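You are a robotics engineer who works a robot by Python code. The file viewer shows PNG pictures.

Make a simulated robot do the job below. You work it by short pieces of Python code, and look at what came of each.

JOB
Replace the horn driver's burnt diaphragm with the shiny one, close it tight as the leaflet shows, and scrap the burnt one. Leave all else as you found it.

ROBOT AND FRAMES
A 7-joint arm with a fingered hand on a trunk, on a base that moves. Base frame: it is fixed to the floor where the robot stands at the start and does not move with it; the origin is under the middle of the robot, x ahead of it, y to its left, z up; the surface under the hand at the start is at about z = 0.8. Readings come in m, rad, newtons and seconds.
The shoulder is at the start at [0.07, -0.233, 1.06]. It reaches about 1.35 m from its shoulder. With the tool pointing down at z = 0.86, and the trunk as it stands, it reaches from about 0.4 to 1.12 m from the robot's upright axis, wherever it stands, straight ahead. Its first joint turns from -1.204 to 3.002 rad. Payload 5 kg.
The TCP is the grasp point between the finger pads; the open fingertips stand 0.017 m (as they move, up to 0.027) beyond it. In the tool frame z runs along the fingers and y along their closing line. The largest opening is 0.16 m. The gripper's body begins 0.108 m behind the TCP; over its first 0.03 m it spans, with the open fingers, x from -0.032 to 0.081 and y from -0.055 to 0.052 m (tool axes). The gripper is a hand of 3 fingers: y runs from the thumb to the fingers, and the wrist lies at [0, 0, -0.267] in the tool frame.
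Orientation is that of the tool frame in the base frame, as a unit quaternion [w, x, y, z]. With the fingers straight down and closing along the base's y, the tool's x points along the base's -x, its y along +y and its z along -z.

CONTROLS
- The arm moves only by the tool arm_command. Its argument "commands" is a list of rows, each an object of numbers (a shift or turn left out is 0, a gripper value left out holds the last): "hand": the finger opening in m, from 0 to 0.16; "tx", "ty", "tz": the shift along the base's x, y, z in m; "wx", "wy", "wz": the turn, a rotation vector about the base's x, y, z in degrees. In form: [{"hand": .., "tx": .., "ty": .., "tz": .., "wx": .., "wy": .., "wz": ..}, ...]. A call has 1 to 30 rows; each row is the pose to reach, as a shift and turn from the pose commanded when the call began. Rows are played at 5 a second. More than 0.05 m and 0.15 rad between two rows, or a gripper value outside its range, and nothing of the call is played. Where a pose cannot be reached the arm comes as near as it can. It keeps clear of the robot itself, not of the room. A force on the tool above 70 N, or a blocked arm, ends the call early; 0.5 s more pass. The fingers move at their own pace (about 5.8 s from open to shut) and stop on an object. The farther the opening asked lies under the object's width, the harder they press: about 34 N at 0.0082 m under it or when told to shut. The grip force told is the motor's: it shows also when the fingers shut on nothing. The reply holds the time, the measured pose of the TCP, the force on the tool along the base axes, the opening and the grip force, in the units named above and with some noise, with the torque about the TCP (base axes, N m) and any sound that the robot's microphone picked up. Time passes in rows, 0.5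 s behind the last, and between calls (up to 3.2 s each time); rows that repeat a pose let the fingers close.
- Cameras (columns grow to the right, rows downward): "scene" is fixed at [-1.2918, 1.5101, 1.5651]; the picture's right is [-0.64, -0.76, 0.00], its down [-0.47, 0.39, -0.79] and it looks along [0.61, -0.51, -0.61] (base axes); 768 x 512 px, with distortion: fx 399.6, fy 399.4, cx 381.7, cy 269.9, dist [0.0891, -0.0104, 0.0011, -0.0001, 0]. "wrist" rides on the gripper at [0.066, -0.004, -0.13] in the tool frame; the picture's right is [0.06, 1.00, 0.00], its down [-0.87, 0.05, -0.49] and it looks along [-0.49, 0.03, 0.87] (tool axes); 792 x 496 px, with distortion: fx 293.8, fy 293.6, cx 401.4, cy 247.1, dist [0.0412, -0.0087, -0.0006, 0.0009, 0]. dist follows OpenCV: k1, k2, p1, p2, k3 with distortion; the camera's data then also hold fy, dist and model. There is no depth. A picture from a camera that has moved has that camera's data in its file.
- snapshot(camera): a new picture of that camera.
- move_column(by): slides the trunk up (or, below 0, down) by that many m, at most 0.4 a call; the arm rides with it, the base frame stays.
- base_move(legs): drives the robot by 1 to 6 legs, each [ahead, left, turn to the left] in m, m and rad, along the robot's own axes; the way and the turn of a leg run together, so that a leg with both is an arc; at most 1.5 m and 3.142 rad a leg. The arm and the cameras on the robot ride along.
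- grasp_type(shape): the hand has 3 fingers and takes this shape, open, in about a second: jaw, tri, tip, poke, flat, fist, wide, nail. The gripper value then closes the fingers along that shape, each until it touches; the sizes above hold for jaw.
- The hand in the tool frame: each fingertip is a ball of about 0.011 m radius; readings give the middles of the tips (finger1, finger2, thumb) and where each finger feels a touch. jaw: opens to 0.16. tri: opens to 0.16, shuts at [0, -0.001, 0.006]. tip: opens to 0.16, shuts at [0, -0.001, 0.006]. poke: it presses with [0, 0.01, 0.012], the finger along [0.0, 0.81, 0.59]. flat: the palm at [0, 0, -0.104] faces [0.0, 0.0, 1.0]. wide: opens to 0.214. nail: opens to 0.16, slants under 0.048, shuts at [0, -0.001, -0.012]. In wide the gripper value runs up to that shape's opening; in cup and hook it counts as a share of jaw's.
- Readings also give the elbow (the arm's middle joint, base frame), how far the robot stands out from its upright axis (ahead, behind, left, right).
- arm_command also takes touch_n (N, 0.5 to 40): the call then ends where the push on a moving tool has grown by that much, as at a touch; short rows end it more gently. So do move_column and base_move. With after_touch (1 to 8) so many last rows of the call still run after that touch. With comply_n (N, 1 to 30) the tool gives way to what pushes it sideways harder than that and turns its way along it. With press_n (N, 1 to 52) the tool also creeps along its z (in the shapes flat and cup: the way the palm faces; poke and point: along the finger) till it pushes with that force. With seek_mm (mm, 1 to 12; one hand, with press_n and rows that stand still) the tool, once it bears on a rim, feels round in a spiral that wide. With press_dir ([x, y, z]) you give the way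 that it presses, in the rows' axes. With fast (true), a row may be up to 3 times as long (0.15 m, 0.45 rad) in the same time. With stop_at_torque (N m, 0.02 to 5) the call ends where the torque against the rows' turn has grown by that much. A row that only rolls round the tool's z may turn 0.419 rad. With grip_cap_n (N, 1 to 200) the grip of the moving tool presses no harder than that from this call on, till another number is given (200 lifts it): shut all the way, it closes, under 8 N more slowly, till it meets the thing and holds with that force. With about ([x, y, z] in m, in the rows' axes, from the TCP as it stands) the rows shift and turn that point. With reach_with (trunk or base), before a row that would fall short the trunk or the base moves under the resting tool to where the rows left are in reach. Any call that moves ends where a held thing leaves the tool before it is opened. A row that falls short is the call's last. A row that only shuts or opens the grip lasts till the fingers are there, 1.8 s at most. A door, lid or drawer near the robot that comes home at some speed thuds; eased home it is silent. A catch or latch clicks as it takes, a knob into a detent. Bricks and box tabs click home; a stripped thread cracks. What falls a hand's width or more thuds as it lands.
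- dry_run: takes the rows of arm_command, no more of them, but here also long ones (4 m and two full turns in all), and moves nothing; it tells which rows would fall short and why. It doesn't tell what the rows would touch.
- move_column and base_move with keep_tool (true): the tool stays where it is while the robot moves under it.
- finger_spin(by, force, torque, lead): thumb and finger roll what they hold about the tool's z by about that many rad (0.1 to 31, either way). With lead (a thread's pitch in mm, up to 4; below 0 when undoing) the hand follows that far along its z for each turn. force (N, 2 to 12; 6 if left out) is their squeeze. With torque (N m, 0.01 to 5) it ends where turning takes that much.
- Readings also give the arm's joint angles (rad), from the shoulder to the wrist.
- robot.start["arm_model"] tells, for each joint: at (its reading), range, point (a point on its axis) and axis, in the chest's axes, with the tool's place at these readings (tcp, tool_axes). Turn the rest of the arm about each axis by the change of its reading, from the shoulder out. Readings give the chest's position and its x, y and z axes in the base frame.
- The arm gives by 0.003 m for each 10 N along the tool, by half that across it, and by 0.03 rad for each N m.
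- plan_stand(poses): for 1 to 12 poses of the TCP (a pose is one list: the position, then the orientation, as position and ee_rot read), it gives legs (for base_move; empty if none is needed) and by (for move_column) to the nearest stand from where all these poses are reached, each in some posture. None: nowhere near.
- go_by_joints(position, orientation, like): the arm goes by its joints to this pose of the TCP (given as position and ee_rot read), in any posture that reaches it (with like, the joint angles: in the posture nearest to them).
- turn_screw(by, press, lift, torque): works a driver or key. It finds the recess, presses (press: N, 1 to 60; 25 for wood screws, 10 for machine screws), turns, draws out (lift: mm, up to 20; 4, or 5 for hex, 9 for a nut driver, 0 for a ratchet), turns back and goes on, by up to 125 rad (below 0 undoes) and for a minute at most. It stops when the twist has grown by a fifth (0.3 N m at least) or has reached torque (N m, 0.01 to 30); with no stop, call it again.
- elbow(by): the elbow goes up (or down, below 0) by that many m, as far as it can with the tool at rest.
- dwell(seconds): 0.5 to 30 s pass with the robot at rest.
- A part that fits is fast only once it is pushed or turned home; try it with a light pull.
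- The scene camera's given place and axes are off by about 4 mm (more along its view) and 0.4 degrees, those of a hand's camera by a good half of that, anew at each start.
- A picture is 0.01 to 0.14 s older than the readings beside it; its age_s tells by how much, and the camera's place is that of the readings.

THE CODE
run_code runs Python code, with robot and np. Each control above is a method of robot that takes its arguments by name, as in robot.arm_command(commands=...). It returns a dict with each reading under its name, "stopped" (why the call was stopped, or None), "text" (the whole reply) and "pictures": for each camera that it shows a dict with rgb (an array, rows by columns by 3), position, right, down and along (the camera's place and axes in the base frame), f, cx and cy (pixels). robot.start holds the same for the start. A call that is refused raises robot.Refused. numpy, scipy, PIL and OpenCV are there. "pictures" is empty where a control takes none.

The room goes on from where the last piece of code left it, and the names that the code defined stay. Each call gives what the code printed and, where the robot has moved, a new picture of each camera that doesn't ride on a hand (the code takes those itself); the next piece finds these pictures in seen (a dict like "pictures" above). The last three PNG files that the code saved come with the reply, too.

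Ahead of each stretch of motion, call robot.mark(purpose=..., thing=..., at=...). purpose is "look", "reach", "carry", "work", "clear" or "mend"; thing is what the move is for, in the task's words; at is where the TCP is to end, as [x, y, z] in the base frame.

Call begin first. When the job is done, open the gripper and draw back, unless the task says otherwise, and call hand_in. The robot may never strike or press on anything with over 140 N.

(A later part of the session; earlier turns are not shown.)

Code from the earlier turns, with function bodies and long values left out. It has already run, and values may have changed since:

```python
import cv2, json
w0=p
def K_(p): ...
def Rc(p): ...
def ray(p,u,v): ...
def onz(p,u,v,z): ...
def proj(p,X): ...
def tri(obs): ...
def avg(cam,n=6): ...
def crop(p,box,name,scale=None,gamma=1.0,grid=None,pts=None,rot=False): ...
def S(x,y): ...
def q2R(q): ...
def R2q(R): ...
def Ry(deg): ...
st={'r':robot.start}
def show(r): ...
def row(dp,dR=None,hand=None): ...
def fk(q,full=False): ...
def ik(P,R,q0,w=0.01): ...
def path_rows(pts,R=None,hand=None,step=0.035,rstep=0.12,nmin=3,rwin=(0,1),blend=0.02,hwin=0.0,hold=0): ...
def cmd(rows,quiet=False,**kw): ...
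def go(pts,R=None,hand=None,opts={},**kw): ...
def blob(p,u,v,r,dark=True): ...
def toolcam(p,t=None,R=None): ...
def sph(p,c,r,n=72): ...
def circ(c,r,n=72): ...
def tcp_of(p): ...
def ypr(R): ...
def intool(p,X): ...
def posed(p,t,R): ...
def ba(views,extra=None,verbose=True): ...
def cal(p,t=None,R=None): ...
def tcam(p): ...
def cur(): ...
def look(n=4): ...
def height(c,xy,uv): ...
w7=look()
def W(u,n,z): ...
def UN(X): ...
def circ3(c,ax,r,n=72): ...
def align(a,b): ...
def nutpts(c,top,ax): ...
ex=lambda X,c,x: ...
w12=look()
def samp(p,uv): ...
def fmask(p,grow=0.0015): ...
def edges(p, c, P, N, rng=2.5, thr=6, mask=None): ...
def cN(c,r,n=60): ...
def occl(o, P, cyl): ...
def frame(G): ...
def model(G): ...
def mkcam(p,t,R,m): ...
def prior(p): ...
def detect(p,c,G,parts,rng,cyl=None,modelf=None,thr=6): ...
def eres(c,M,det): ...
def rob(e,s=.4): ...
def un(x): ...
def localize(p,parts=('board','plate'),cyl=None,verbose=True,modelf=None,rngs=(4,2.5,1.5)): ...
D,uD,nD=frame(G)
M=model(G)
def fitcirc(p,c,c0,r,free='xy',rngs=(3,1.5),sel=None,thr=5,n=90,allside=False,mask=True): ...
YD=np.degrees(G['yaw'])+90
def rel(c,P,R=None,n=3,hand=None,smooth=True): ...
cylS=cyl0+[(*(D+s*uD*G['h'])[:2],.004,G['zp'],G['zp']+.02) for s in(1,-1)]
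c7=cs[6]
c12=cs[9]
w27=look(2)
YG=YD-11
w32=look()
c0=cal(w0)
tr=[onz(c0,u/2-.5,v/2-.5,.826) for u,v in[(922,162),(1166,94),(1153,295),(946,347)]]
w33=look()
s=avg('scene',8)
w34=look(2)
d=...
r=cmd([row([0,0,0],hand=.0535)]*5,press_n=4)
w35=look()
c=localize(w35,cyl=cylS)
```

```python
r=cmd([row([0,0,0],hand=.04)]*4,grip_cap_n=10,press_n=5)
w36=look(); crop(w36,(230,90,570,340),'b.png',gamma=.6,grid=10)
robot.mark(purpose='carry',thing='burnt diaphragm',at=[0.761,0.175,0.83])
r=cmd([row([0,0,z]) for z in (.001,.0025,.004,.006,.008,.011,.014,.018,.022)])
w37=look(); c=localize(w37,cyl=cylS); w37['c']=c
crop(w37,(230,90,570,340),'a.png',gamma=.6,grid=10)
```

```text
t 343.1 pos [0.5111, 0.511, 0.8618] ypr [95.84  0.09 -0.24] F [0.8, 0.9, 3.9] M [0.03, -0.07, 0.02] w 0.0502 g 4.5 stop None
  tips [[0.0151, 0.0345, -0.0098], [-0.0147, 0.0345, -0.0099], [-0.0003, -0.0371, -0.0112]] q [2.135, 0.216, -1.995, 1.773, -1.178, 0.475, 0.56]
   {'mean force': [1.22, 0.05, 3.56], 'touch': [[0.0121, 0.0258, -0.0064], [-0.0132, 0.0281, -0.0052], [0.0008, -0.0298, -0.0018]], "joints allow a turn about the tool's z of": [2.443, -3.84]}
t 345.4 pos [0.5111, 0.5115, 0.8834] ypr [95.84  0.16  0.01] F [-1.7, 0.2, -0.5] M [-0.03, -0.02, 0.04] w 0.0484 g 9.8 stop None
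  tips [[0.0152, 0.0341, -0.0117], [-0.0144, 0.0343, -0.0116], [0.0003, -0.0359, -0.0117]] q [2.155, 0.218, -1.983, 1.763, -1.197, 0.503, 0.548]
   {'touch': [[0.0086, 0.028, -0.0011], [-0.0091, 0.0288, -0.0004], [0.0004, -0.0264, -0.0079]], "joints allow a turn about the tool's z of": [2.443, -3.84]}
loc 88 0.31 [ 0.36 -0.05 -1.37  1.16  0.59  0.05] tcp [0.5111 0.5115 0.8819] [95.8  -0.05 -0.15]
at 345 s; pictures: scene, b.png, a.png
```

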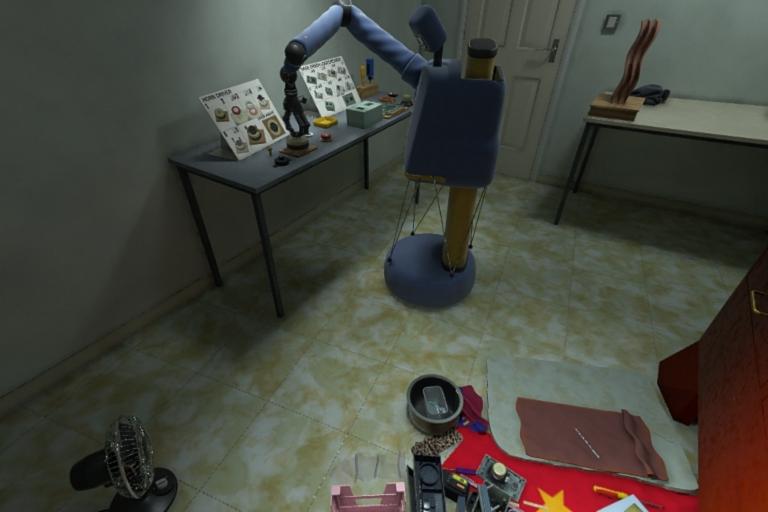

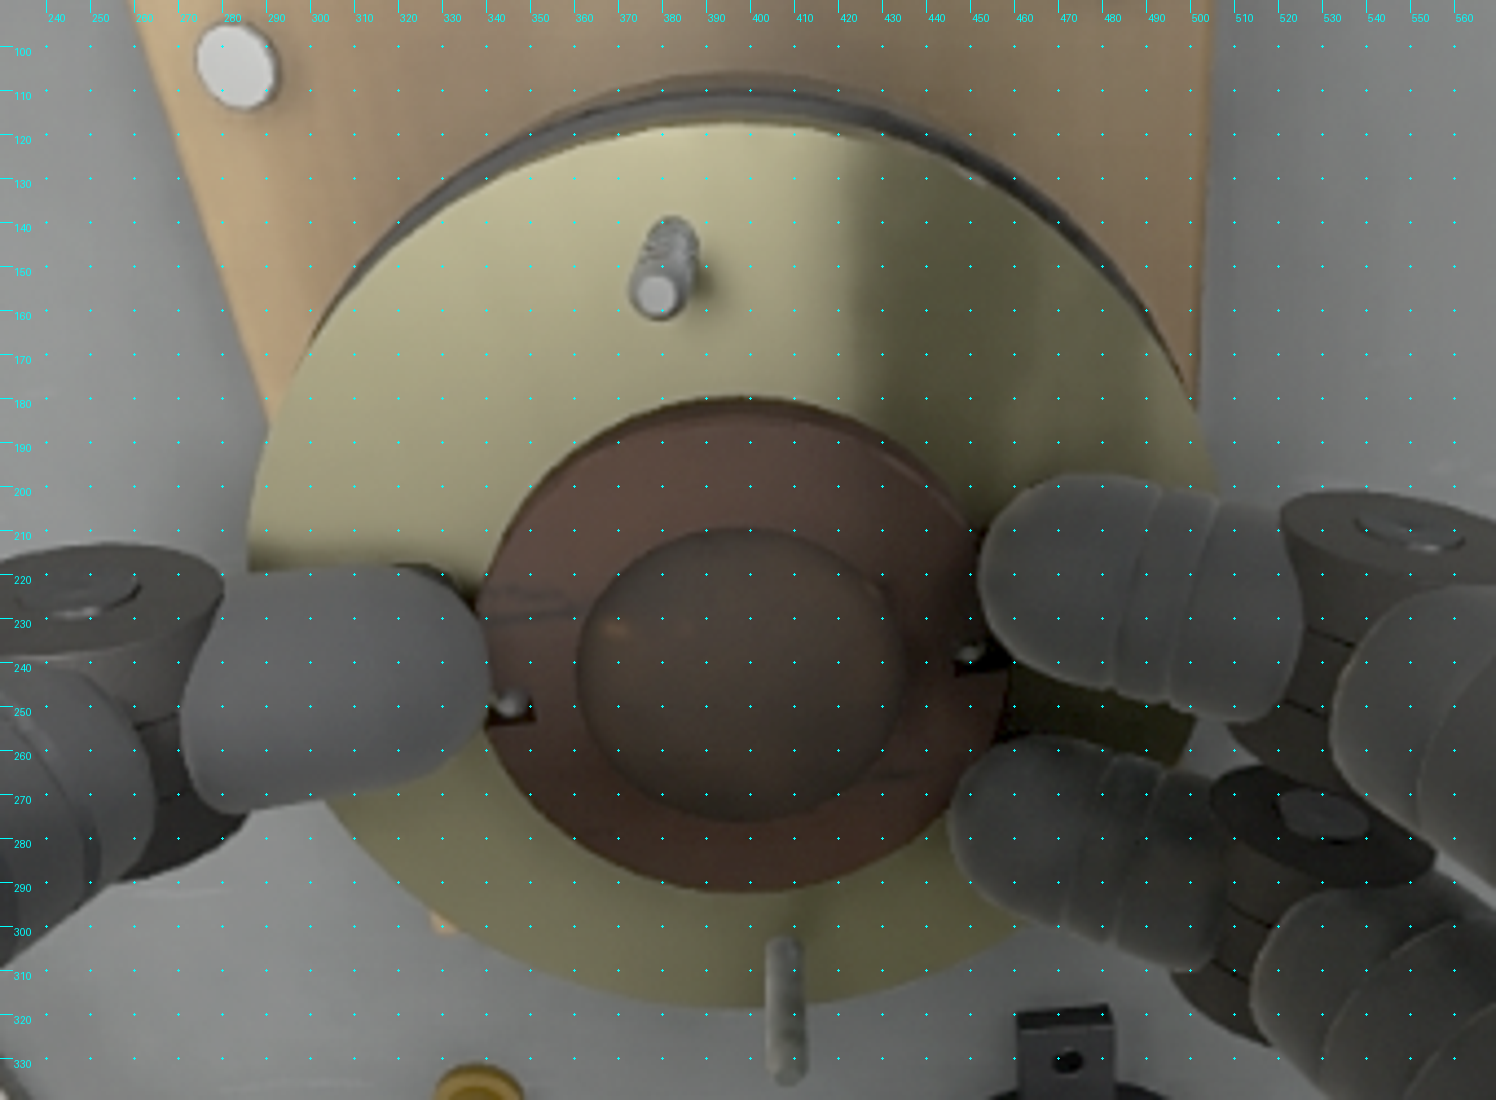

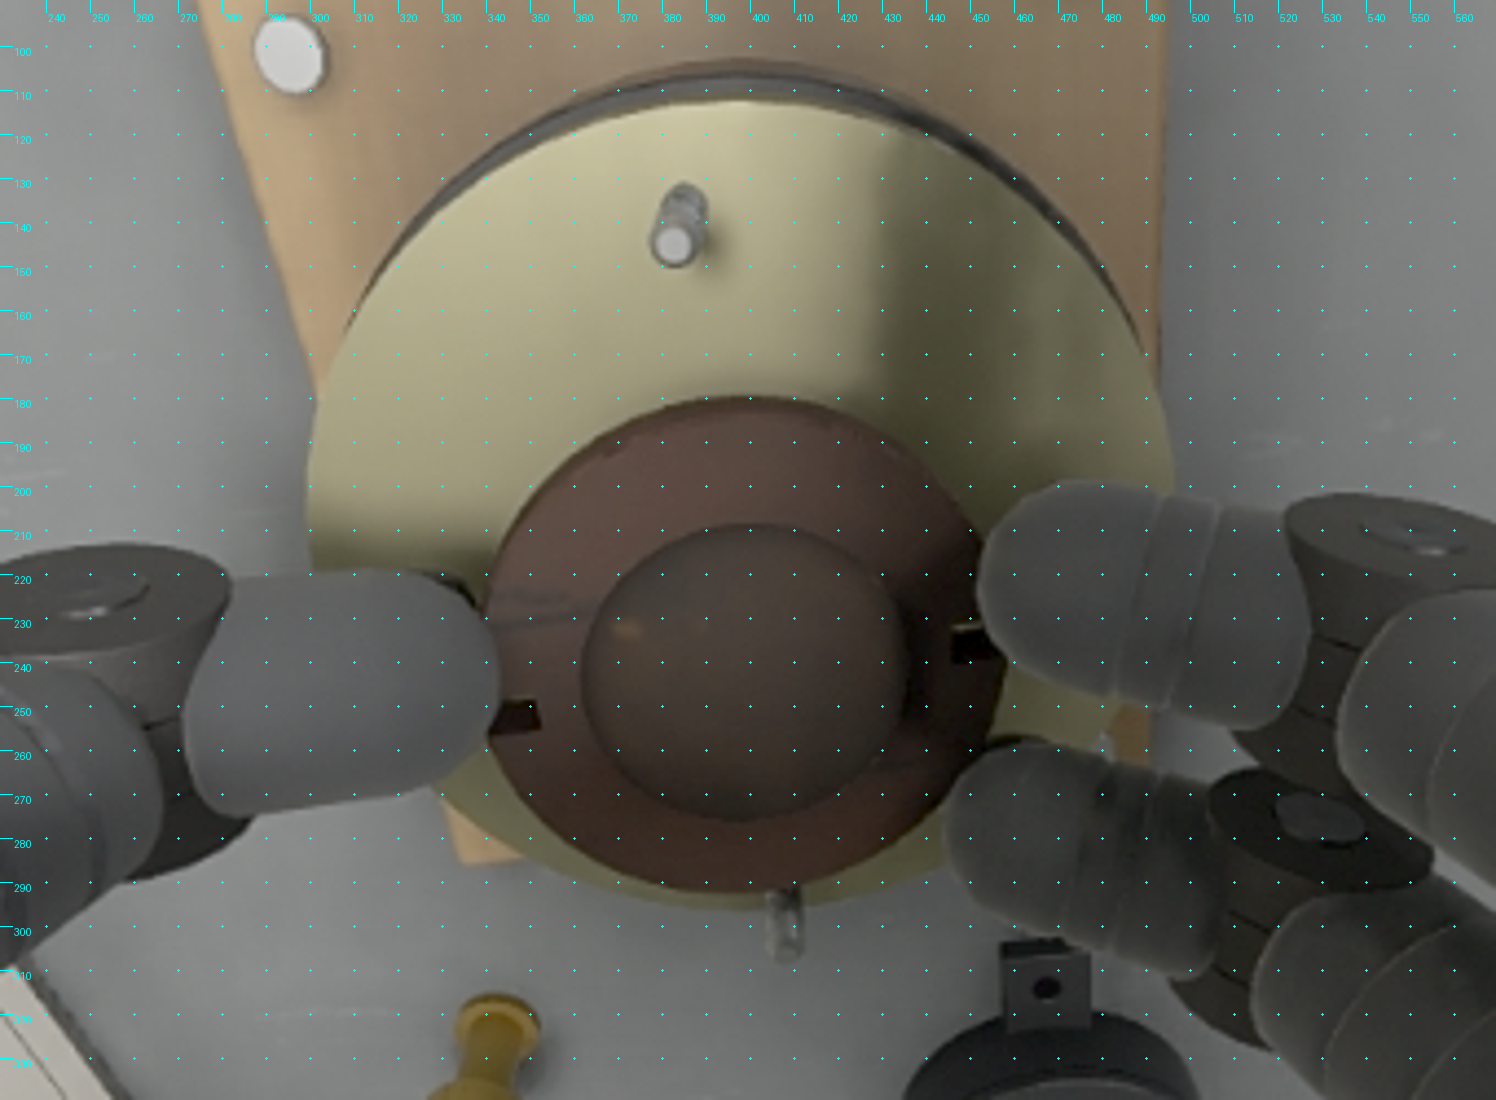

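```python
print('box corner',UN(onz(c0,446,19,.801)),'leaflet corner',UN(onz(c0,463,195,.805)))
p0,Rr=cur()
rows=path_rows([p0+[0,0,.035],W(.17,.02,.915),W(.32,.065,.87)],Ry(YD-90),blend=0.04,step=0.03,rwin=(.08,1))
dr=robot.dry_run(commands=rows+[row(W(.396,.142,.826)-p0,Ry(YD-90)*Rr.inv())])['text']; print(dr)
assert dr.startswith('every')
r=cmd(rows)
w38=look(8); cw=cal(w38)
crop(w38,(0,0,792,496),'a.png',scale=2,gamma=.7,grid=50,pts=proj(cw,tr))
```

```text
box corner [0.461  0.0342 0.801 ] leaflet corner [0.4683 0.2268 0.805 ]
every row is in reach
fingertips at the last pose, as now bent (base frame): [[0.737, 0.201, 0.837], [0.766, 0.21, 0.836], [0.772, 0.138, 0.837]]
t 349.5 pos [0.6661, 0.2234, 0.8689] ypr [16.91  0.08  0.24] F [1.1, 0.0, 0.0] M [0.0, 0.01, -0.01] w 0.0475 g 10.1 stop None
  tips [[0.0145, 0.0321, -0.0112], [-0.0148, 0.0339, -0.0119], [0.0003, -0.0359, -0.0117]] q [2.253, 0.784, -2.1, 2.096, -1.316, 0.389, 1.641]
   {'touch': [[0.0089, 0.0278, 0.0001], [-0.0085, 0.0292, -0.0009], [-0.0007, -0.0263, -0.0083]], "joints allow a turn about the tool's z of": [1.222, -4.712]}
at 349 s; pictures: scene, a.png
```

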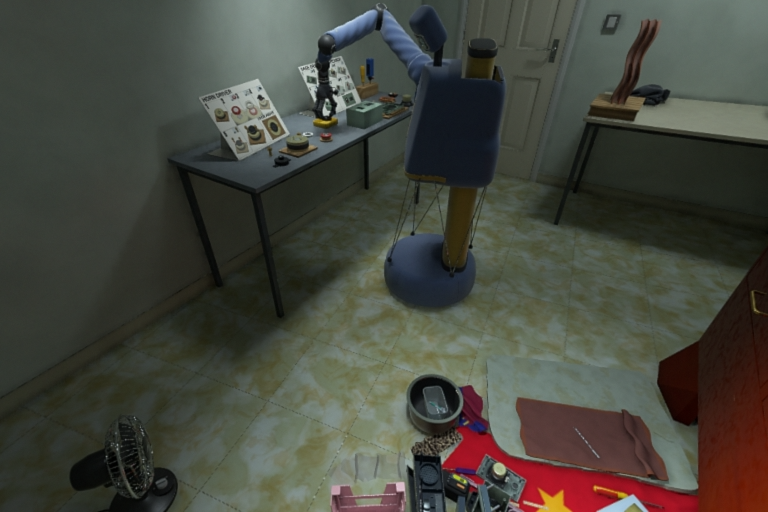

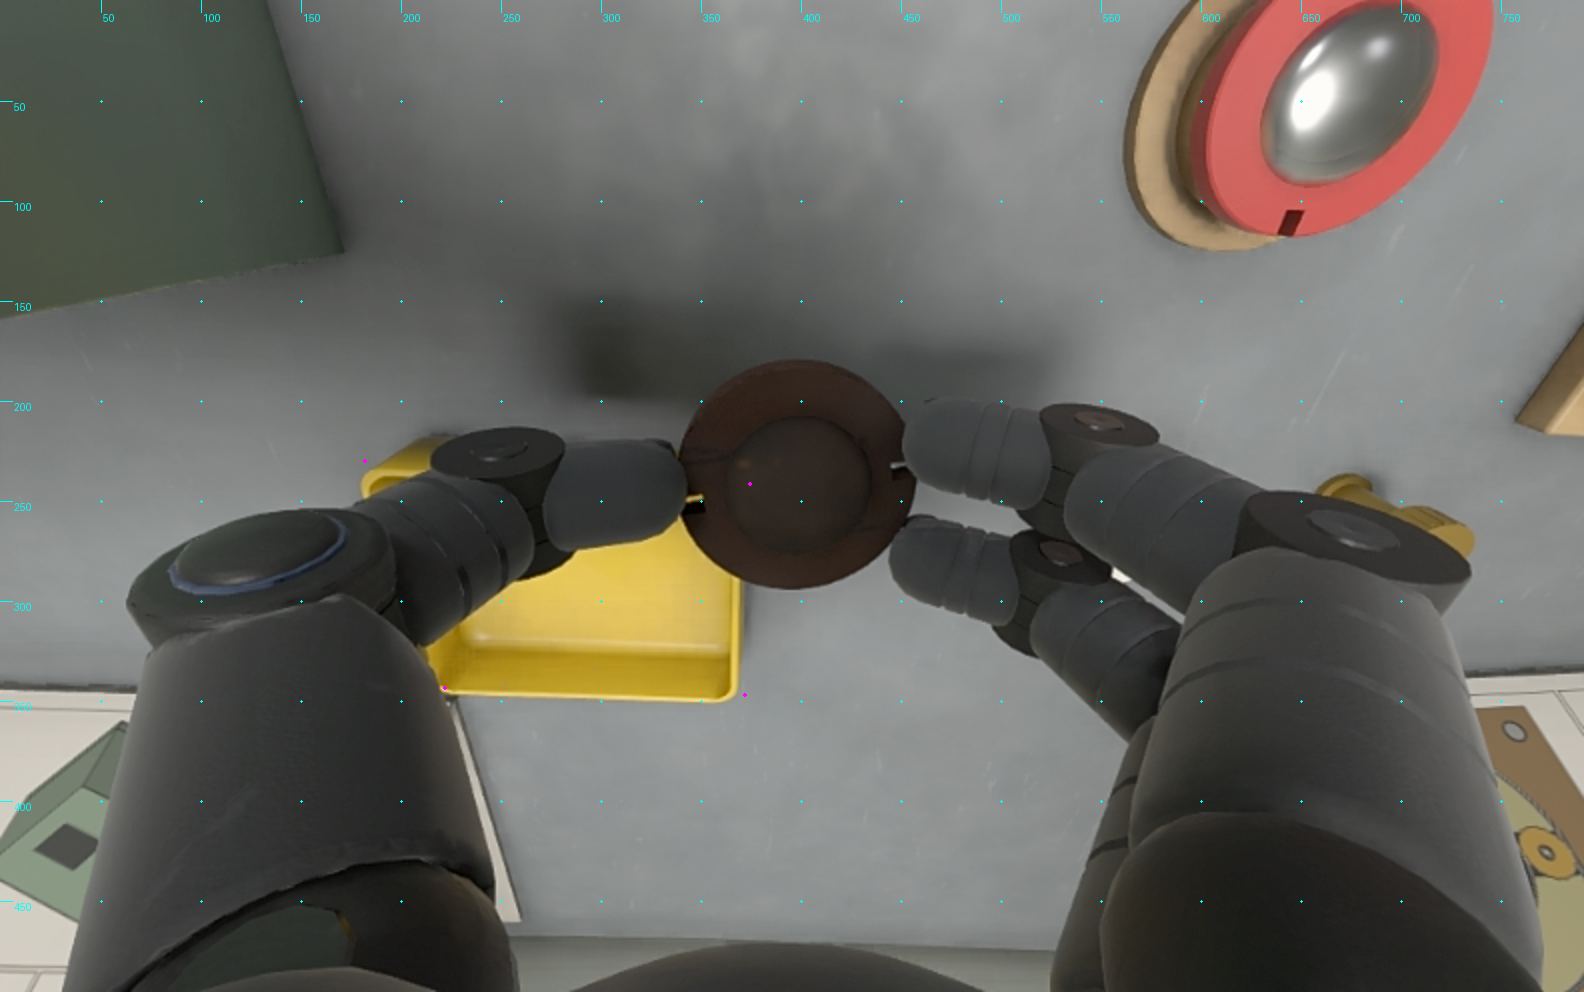

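```python
a,e1=tri([(c0,946/2-.5,347/2-.5),(cw,219,346.5)]); b,e2=tri([(c0,1153/2-.5,295/2-.5),(cw,369,352)]); print(UN(a),UN(b),e1,e2)
zr=(a[2]+b[2])/2
tr=[onz(c0,u/2-.5,v/2-.5,zr) for u,v in[(922,162),(1166,94),(1153,295),(946,347)]]; TC=np.mean(tr,0); print(UN(TC))
assert .82<zr<.84
r=go([[TC[0],TC[1],.862],[TC[0],TC[1],zr+.004]],Ry(YD-90),blend=0.02,step=0.03)
w39=look(6); cw=cal(w39)
crop(w39,(0,0,792,496),'a.png',scale=2,gamma=.7,grid=50,pts=proj(cw,tr))
```

```text
[0.4563 0.1922 0.8295] [0.3376 0.19   0.832 ] [array([0.2, 0.2]), array([-0.3, -0.4])] [array([0.5, 0.2]), array([-0.5, -0.6])]
[0.3975 0.1411 0.8308]
t 351.2 pos [0.7602, 0.1716, 0.8342] ypr [16.68  0.03 -0.23] F [-0.7, -0.7, -0.1] M [-0.01, 0.0, -0.02] w 0.0475 g 10.1 stop None
  tips [[0.0145, 0.0321, -0.0112], [-0.0148, 0.0339, -0.0119], [0.0003, -0.0359, -0.0117]] q [2.243, 0.874, -2.208, 1.976, -1.328, 0.335, 1.417]
   {'touch': [[0.009, 0.028, -0.0003], [-0.0089, 0.0289, -0.0009], [-0.0006, -0.027, -0.008]], "joints allow a turn about the tool's z of": [1.571, -4.363]}
at 351 s; pictures: scene, a.png
```

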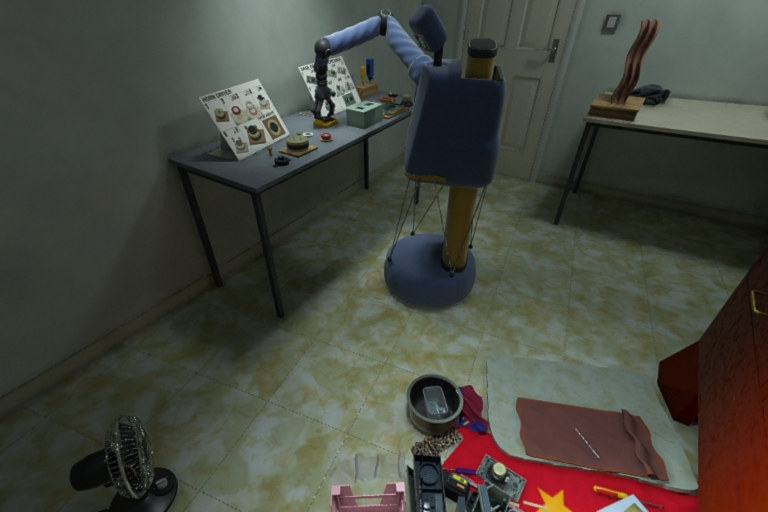

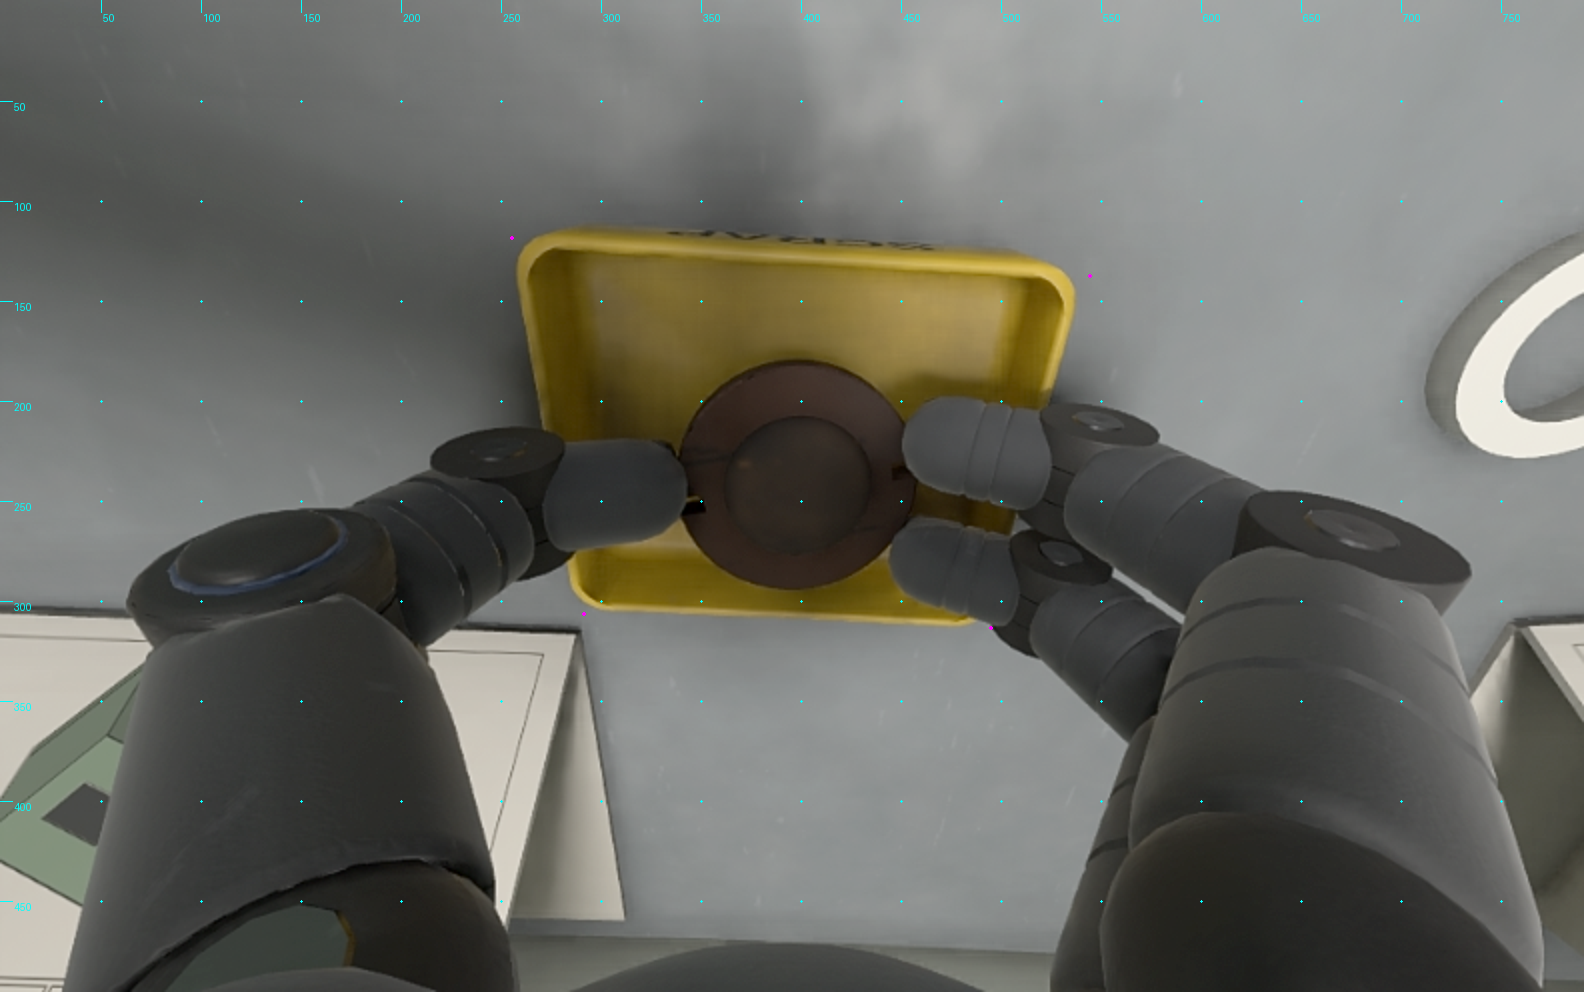

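```python
robot.mark(purpose='clear',thing='burnt diaphragm',at=[TC[0],TC[1],0.88])
r=cmd([row([0,0,0],hand=.061)]*2); print(r['text'])
w40=look(4)
crop(w40,(200,60,600,340),'a.png',gamma=.7,grid=50)
# shiny diaphragm from several views
c38=cal(w38); c27=cal(w27)
v0=W(.201,-.021,.828)
for p_,c_ in[(w7,c7),(w12,c12),(w27,c27),(w38,c38)]:
    v=fitcirc(p_,c_,v0,.0287,'xyz',rngs=(6,4,2,1.5),sel=lambda P,N,uv:((P-c_['position'])*N).sum(1)>-1); print(UN(v[:3]))
n1,_=tri([(c7,412.5,339.7),(c12,353,391.5),(c38,647,105)]); n2,_=tri([(c7,367,341.8),(c12,312.5,385.8),(c27,727,259)]); print(UN(n1),UN(n2),_)
print([UN(onz(c7,u,v,.829)) for u,v in[(415.7,339.5),(364.2,342)]],[UN(onz(c12,u,v,.829)) for u,v in[(355.6,391.8),(309.6,385.6)]])
```

```text
t 352.5 pos [0.76, 0.1717, 0.8345] ypr [16.68  0.03 -0.23] F [-0.1, 0.7, -0.5] M [0.0, 0.0, -0.02] w 0.061 g 0.1 stop None
  tips [[0.0148, 0.0415, -0.0021], [-0.015, 0.0409, -0.0021], [0.0003, -0.0421, -0.0042]] q [2.243, 0.874, -2.208, 1.976, -1.326, 0.335, 1.419]
   {'mean force': [-0.04, 0.05, -0.05], "joints allow a turn about the tool's z of": [1.571, -4.363]}
t: 352.5
position: [0.76, 0.1717, 0.8345]
ee_rot: [0.0, -0.145, 0.989, -0.002]
force: [-0.1, 0.7, -0.5]
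mean force: [-0.04, 0.05, -0.05]
moment: [0.0, 0.0, -0.02]
width: 0.061
grip_force: 0.1
shape: nail
fingertips: [[0.0148, 0.0415, -0.0021], [-0.015, 0.0409, -0.0021], [0.0003, -0.0421, -0.0042]]
joint angles: [2.243, 0.874, -2.208, 1.976, -1.326, 0.335, 1.419]
elbow: [0.7081, -0.243, 1.283]
joints allow a turn about the tool's z of: [1.571, -4.363]
trunk travel left (down, up): [-0.449, 0.491]
robot x, y, heading: [-0.0003, -0.0019, 0.697]
stands out: [0.755, 0.28, 0.28, 0.749]
chest position: [0.0061, -0.0009, 1.0585]
chest axes: [[0.7645, 0.6446, -0.0039], [-0.6446, 0.7645, 0.0047], [0.006, -0.0011, 1.0]]
fit 76 0.08 [0.549  0.3147 0.8321 0.0287]
[ 0.1993 -0.0203  0.8321]
fit 80 0.1 [0.5493 0.3151 0.8318 0.0287]
[ 0.199  -0.0199  0.8318]
fit 26 0.55 [0.5305 0.3131 0.813  0.0287]
[ 0.1955 -0.0385  0.813 ]
fit 57 0.07 [0.5505 0.313  0.8336 0.0287]
[ 0.2014 -0.0194  0.8336]
[0.1998 0.0026 0.832 ] [ 0.1995 -0.0426  0.8321] [array([ 0.4, -0.2]), array([-0.4,  0.1]), array([-0.2,  0. ])]
[array([0.2031, 0.005 , 0.829 ]), array([ 0.2031, -0.0466,  0.829 ])] [array([0.204 , 0.0057, 0.829 ]), array([ 0.2041, -0.0458,  0.829 ])]
at 353 s; pictures: scene, a.png
```

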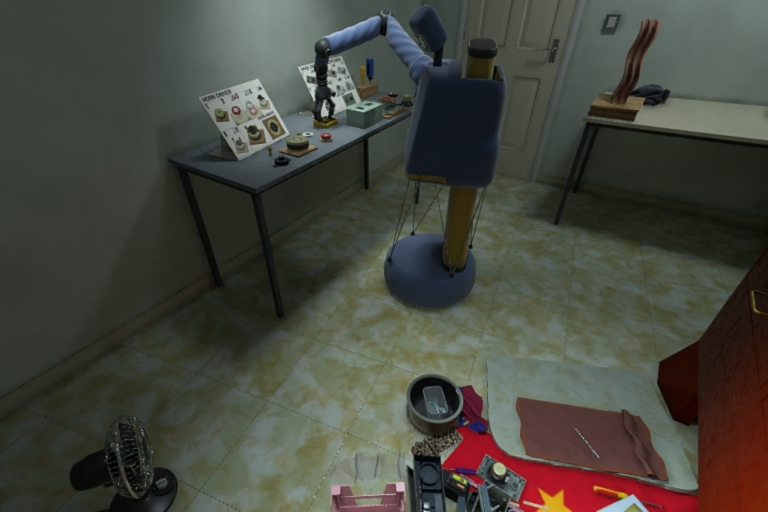

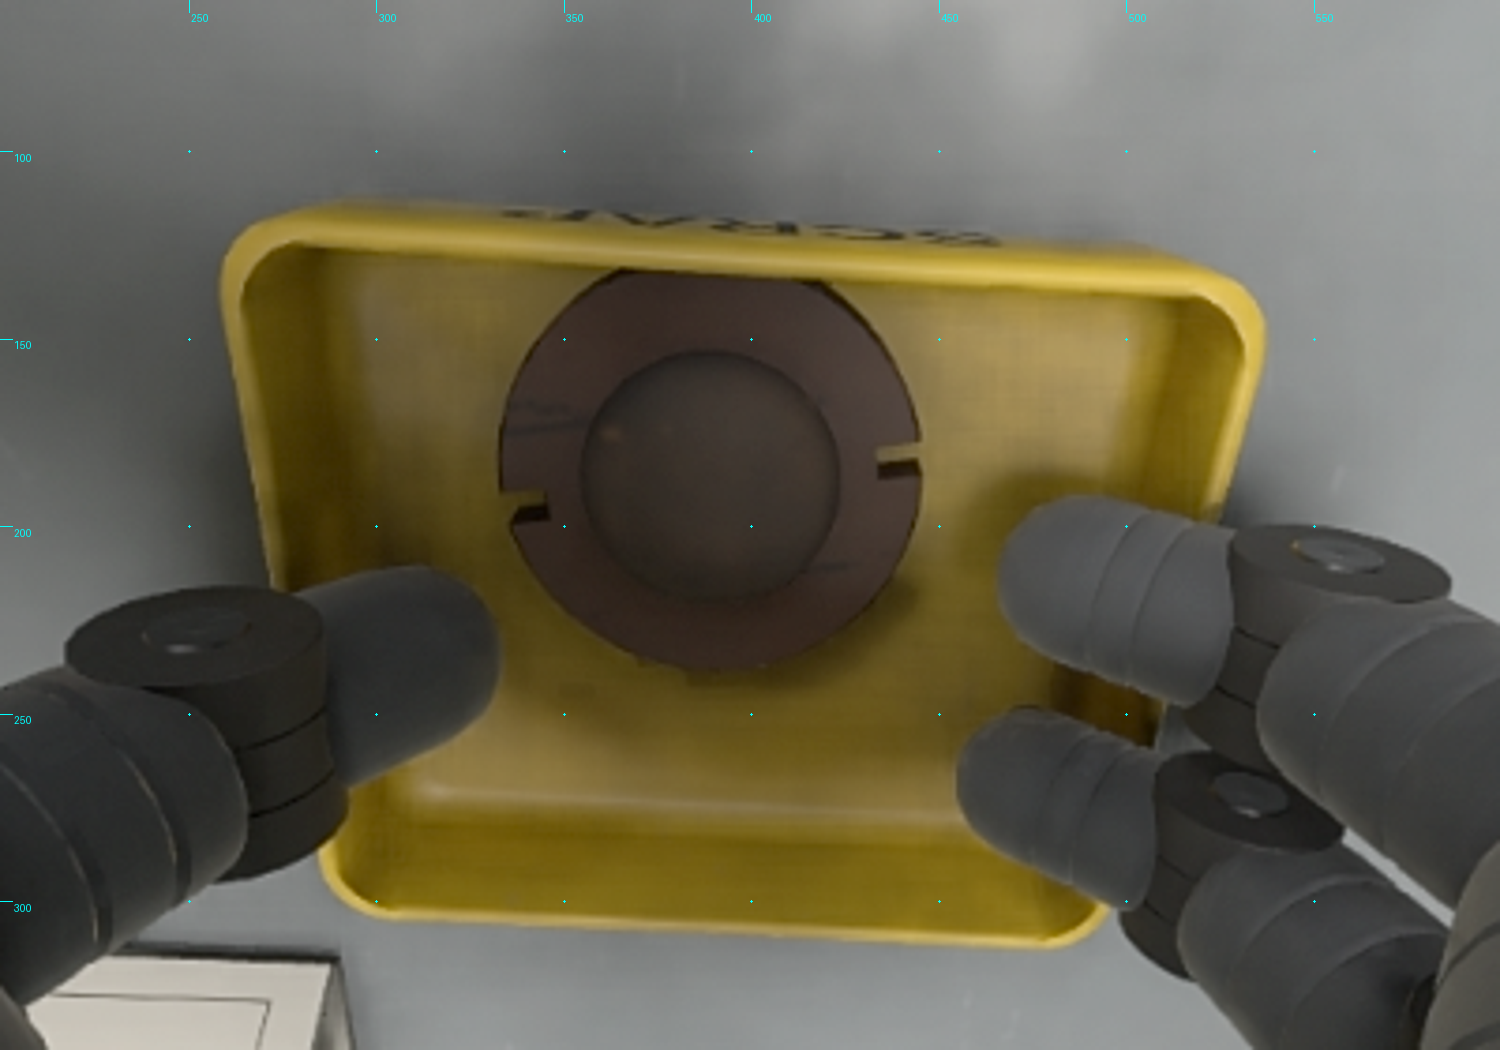

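```python
ND=W(.1995,-.020,.832)
robot.mark(purpose='reach',thing='shiny diaphragm',at=[ND[0],ND[1],0.827])
p0,Rr=cur()
r=go([[p0[0],p0[1],.885],W(.27,.07,.885),[ND[0],ND[1],.875],[ND[0],ND[1],.85]],Ry(YD),blend=0.035,step=0.035,rwin=(.3,.95),rstep=.14)
def fmask(p,grow=0.0015):
    t=tcam(p); M=np.zeros((496,792),np.uint8)
    for tip,base in zip(p['tips'],[(.016,.045,-.1),(-.016,.045,-.1),(0,-.045,-.1)]):
        tip=np.array(tip); s=np.sign(base[1]); k=np.clip((0.09-abs(tip[1]))/0.07,0,1)
        a=np.arctan2(.017*k,.022)+max(0,.004-tip[2])*45
        j1=tip+[0,s*.026*np.sin(a),-.026*np.cos(a)]; j2=j1+[0,s*(.02*k-.004),-.028]
        for a,b,ra,rb in [(tip,j1,.0105,.0135),(j1,j2,.0135,.016),(j2,np.array(base),.016,.017)]:
            for f in np.linspace(0,1,8):
                cv2.fillPoly(M,[np.clip(sph(t,a+(b-a)*f,ra+(rb-ra)*f+grow,24),-2000,3000).astype(np.int32)],1)
    return M.astype(bool)
w41=look(6); cw=cal(w41)
nd=fitcirc(w41,cw,ND,.0287,'xyz',rngs=(6,3,1.5)); print(UN(nd[:3]))
crop(w41,(200,120,600,480),'a.png',gamma=.7,grid=10,pts=proj(cw,circ(nd[:3],.0287)))
```

```text
t 358.2 pos [0.5503, 0.3151, 0.8488] ypr [106.99   0.16   0.02] F [-0.2, 0.0, 1.0] M [0.01, 0.0, 0.0] w 0.0611 g 0.1 stop None
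  tips [[0.0148, 0.0415, -0.0021], [-0.015, 0.0409, -0.0021], [0.0003, -0.0421, -0.0042]] q [2.251, 0.529, -2.1, 2.149, -1.133, 0.4, 0.386]
   {"joints allow a turn about the tool's z of": [2.618, -3.491]}
fit 65 0.2 [0.5499 0.313  0.8318 0.0287]
[ 0.2012 -0.02    0.8318]
at 358 s; pictures: scene, a.png
```

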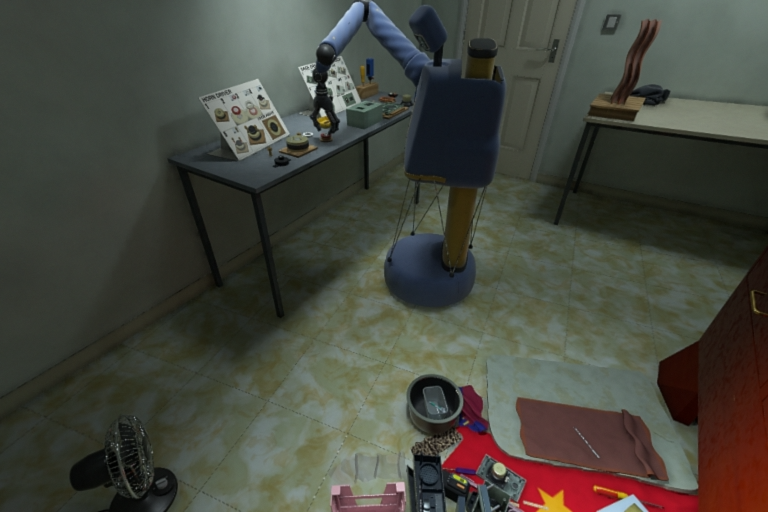

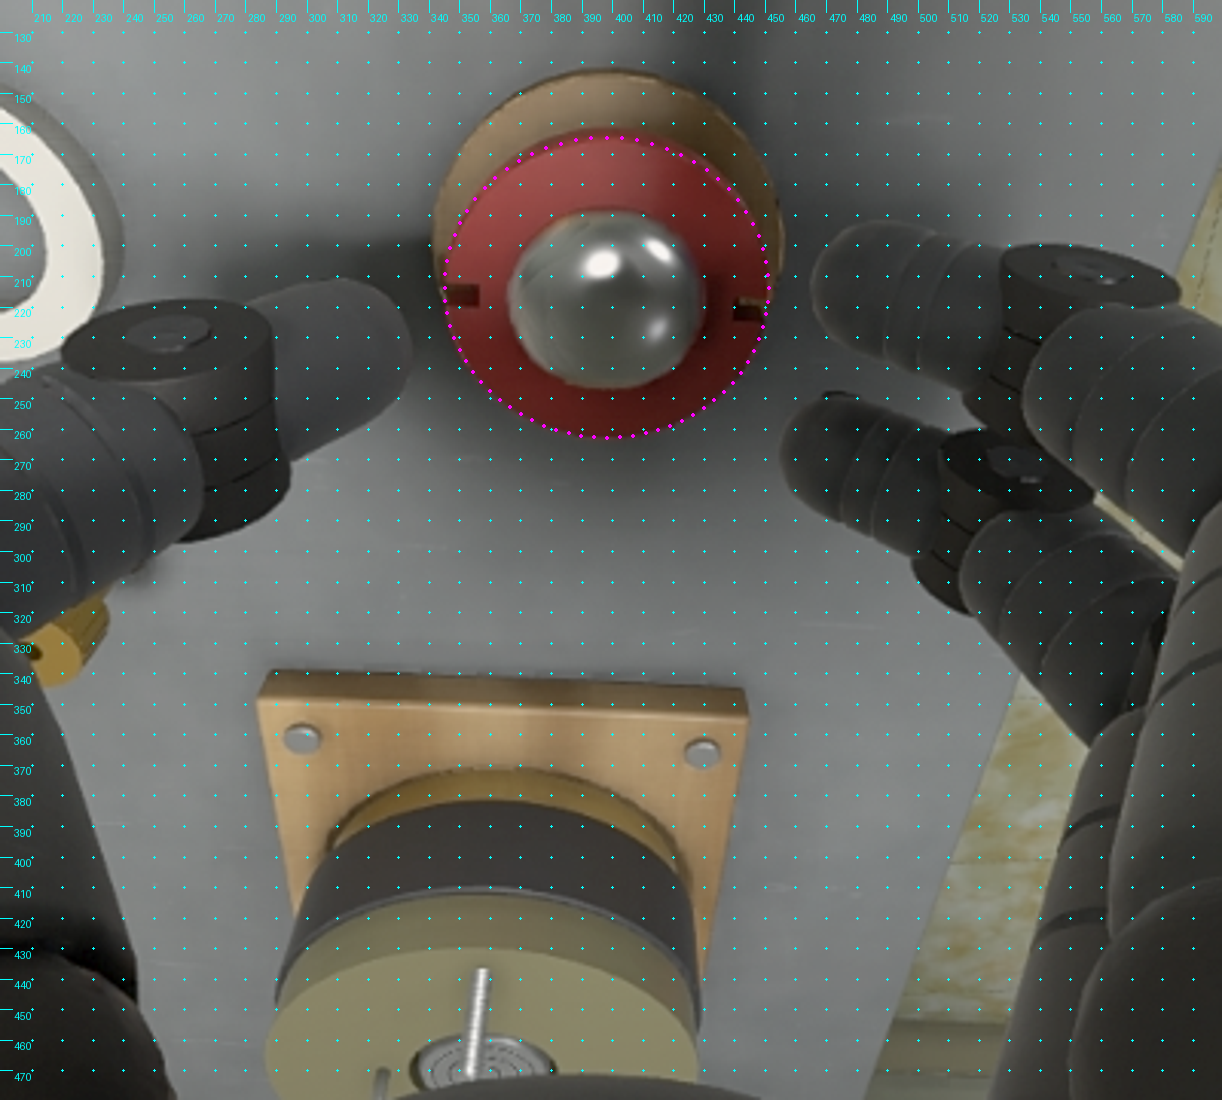

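```python
r=cmd(rel(cw,nd[:3]+[0,0,-.0048],Ry(YD),5))
w42=look(4); cw=cal(w42)
nd2=fitcirc(w42,cw,nd[:3],.0287,'xyz',rngs=(5,3,1.5)); it=cw['R'].inv().apply(nd2[:3]-cw['tcp']); print(it)
err=it-np.array([0,0.0002,-.0048])
assert np.linalg.norm(err)<.003
d=cw['R'].apply(err)
r=cmd([row(d,hand=.056),row(d,hand=.04),row(d,hand=.04),row(d,hand=.04)],grip_cap_n=7.5)
w43=look(6); cw=cal(w43)
crop(w43,(290,150,510,320),'a.png',gamma=.6,grid=10)
```

```text
t 359.5 pos [0.5493, 0.3133, 0.8273] ypr [106.99   0.14   0.18] F [0.9, -0.2, -0.3] M [-0.03, -0.01, -0.02] w 0.0611 g 0.1 stop None
  tips [[0.0148, 0.0415, -0.0021], [-0.015, 0.0409, -0.0021], [0.0003, -0.0421, -0.0042]] q [2.227, 0.527, -2.119, 2.159, -1.114, 0.363, 0.394]
   {"joints allow a turn about the tool's z of": [2.618, -3.491]}
fit 64 0.17 [0.5501 0.3137 0.8318 0.0287]
[ 0.     -0.0008 -0.0039]
t 360.9 pos [0.5504, 0.3136, 0.8253] ypr [106.83   0.16   0.02] F [-0.1, -0.5, 0.1] M [-0.01, 0.01, 0.02] w 0.0566 g 7.6 stop None
  tips [[0.0149, 0.0357, -0.0054], [-0.015, 0.0359, -0.0047], [0.0, -0.0369, -0.0068]] q [2.224, 0.527, -2.119, 2.155, -1.114, 0.361, 0.393]
   {'mean force': [0.29, 0.3, 0.16], 'touch': [[0.011, 0.0277, -0.004], [-0.0106, 0.0277, -0.005], [0.0, -0.0264, -0.0057]], "joints allow a turn about the tool's z of": [2.618, -3.491]}
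at 361 s; pictures: scene, a.png
```

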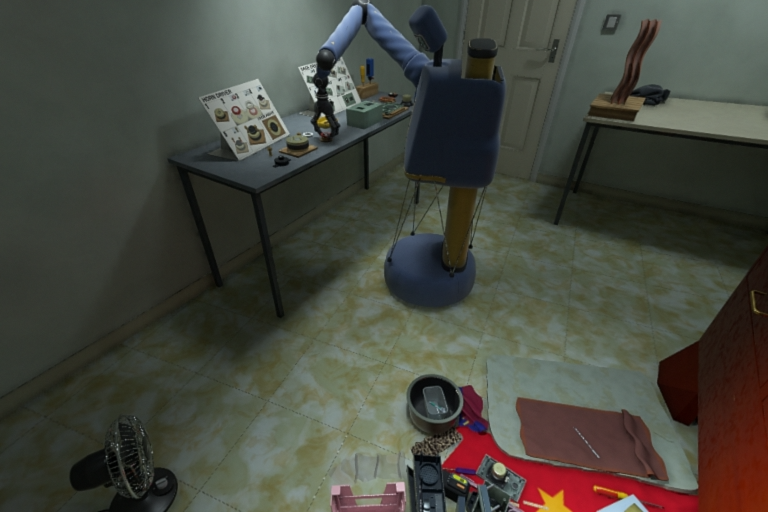

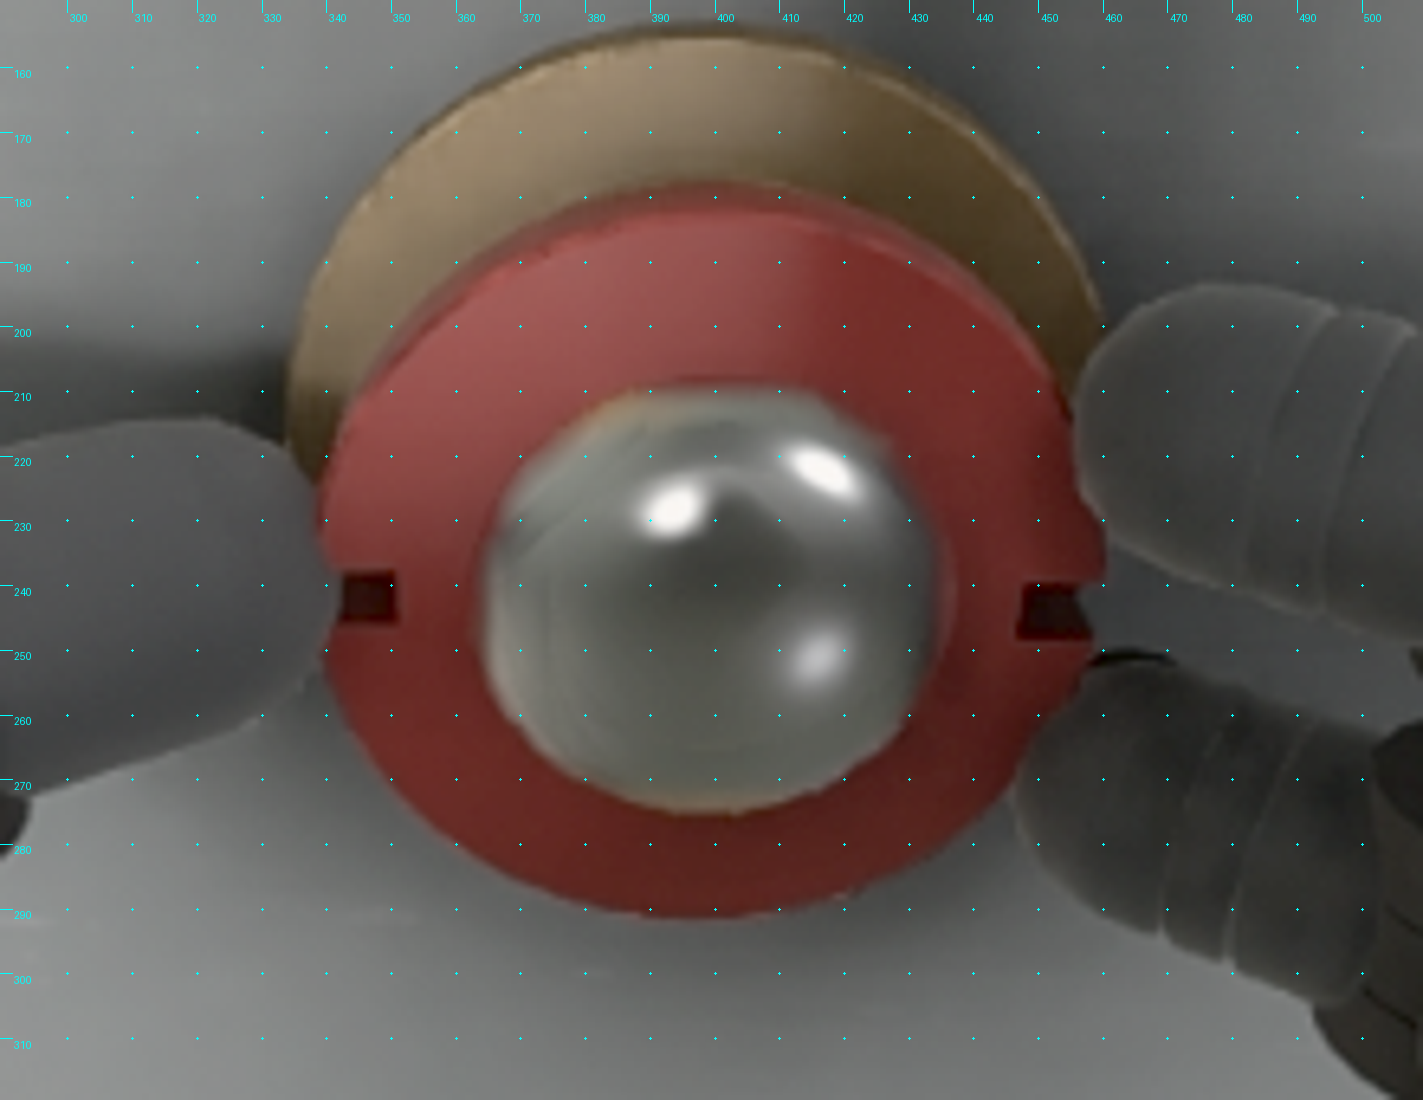

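```python
robot.mark(purpose='carry',thing='shiny diaphragm',at=[D[0],D[1],0.868])
p0,Rr=cur()
r=go([[p0[0],p0[1],.908],W(.05,0,.905)],Ry(YD+1.5),blend=0.035,step=0.022,rwin=(.3,1))
w44=look(6)
def held(p,it,r_=.034):
    t,R=prior(p); q=t+R.apply(it); return [(q[0],q[1],r_,q[2]-.012,q[2]+.003)]
c=localize(w44,cyl=cylS+held(w44,[0,0,-.006])); w44['c']=c
crop(w44,(270,130,530,370),'a.png',gamma=.6,grid=10,pts=np.vstack([proj(c,M[k][0]) for k in ('board','plate')]+[proj(c,[W(0,s*.0256,z) for s in(1,-1) for z in(.8617,.869)])]))
```

```text
t 364.4 pos [0.5268, 0.4643, 0.9047] ypr [108.39  -0.03   0.16] F [0.0, -0.6, -0.5] M [-0.03, 0.04, -0.05] w 0.0555 g 7.6 stop None
  tips [[0.0153, 0.0364, -0.0065], [-0.0151, 0.0354, -0.0071], [0.0008, -0.0382, -0.007]] q [2.244, 0.288, -2.044, 1.855, -1.138, 0.541, 0.342]
   {'touch': [[0.0108, 0.028, -0.0052], [-0.0108, 0.0281, -0.0074], [0.0, -0.0281, -0.0065]], "joints allow a turn about the tool's z of": [2.618, -3.491]}
loc 55 0.08 [-0.36 -0.55 -0.36 -0.72  0.19  0.47] tcp [0.5259 0.4634 0.9044] [108.42  -0.27  -0.09]
at 364 s; pictures: scene, a.png
```

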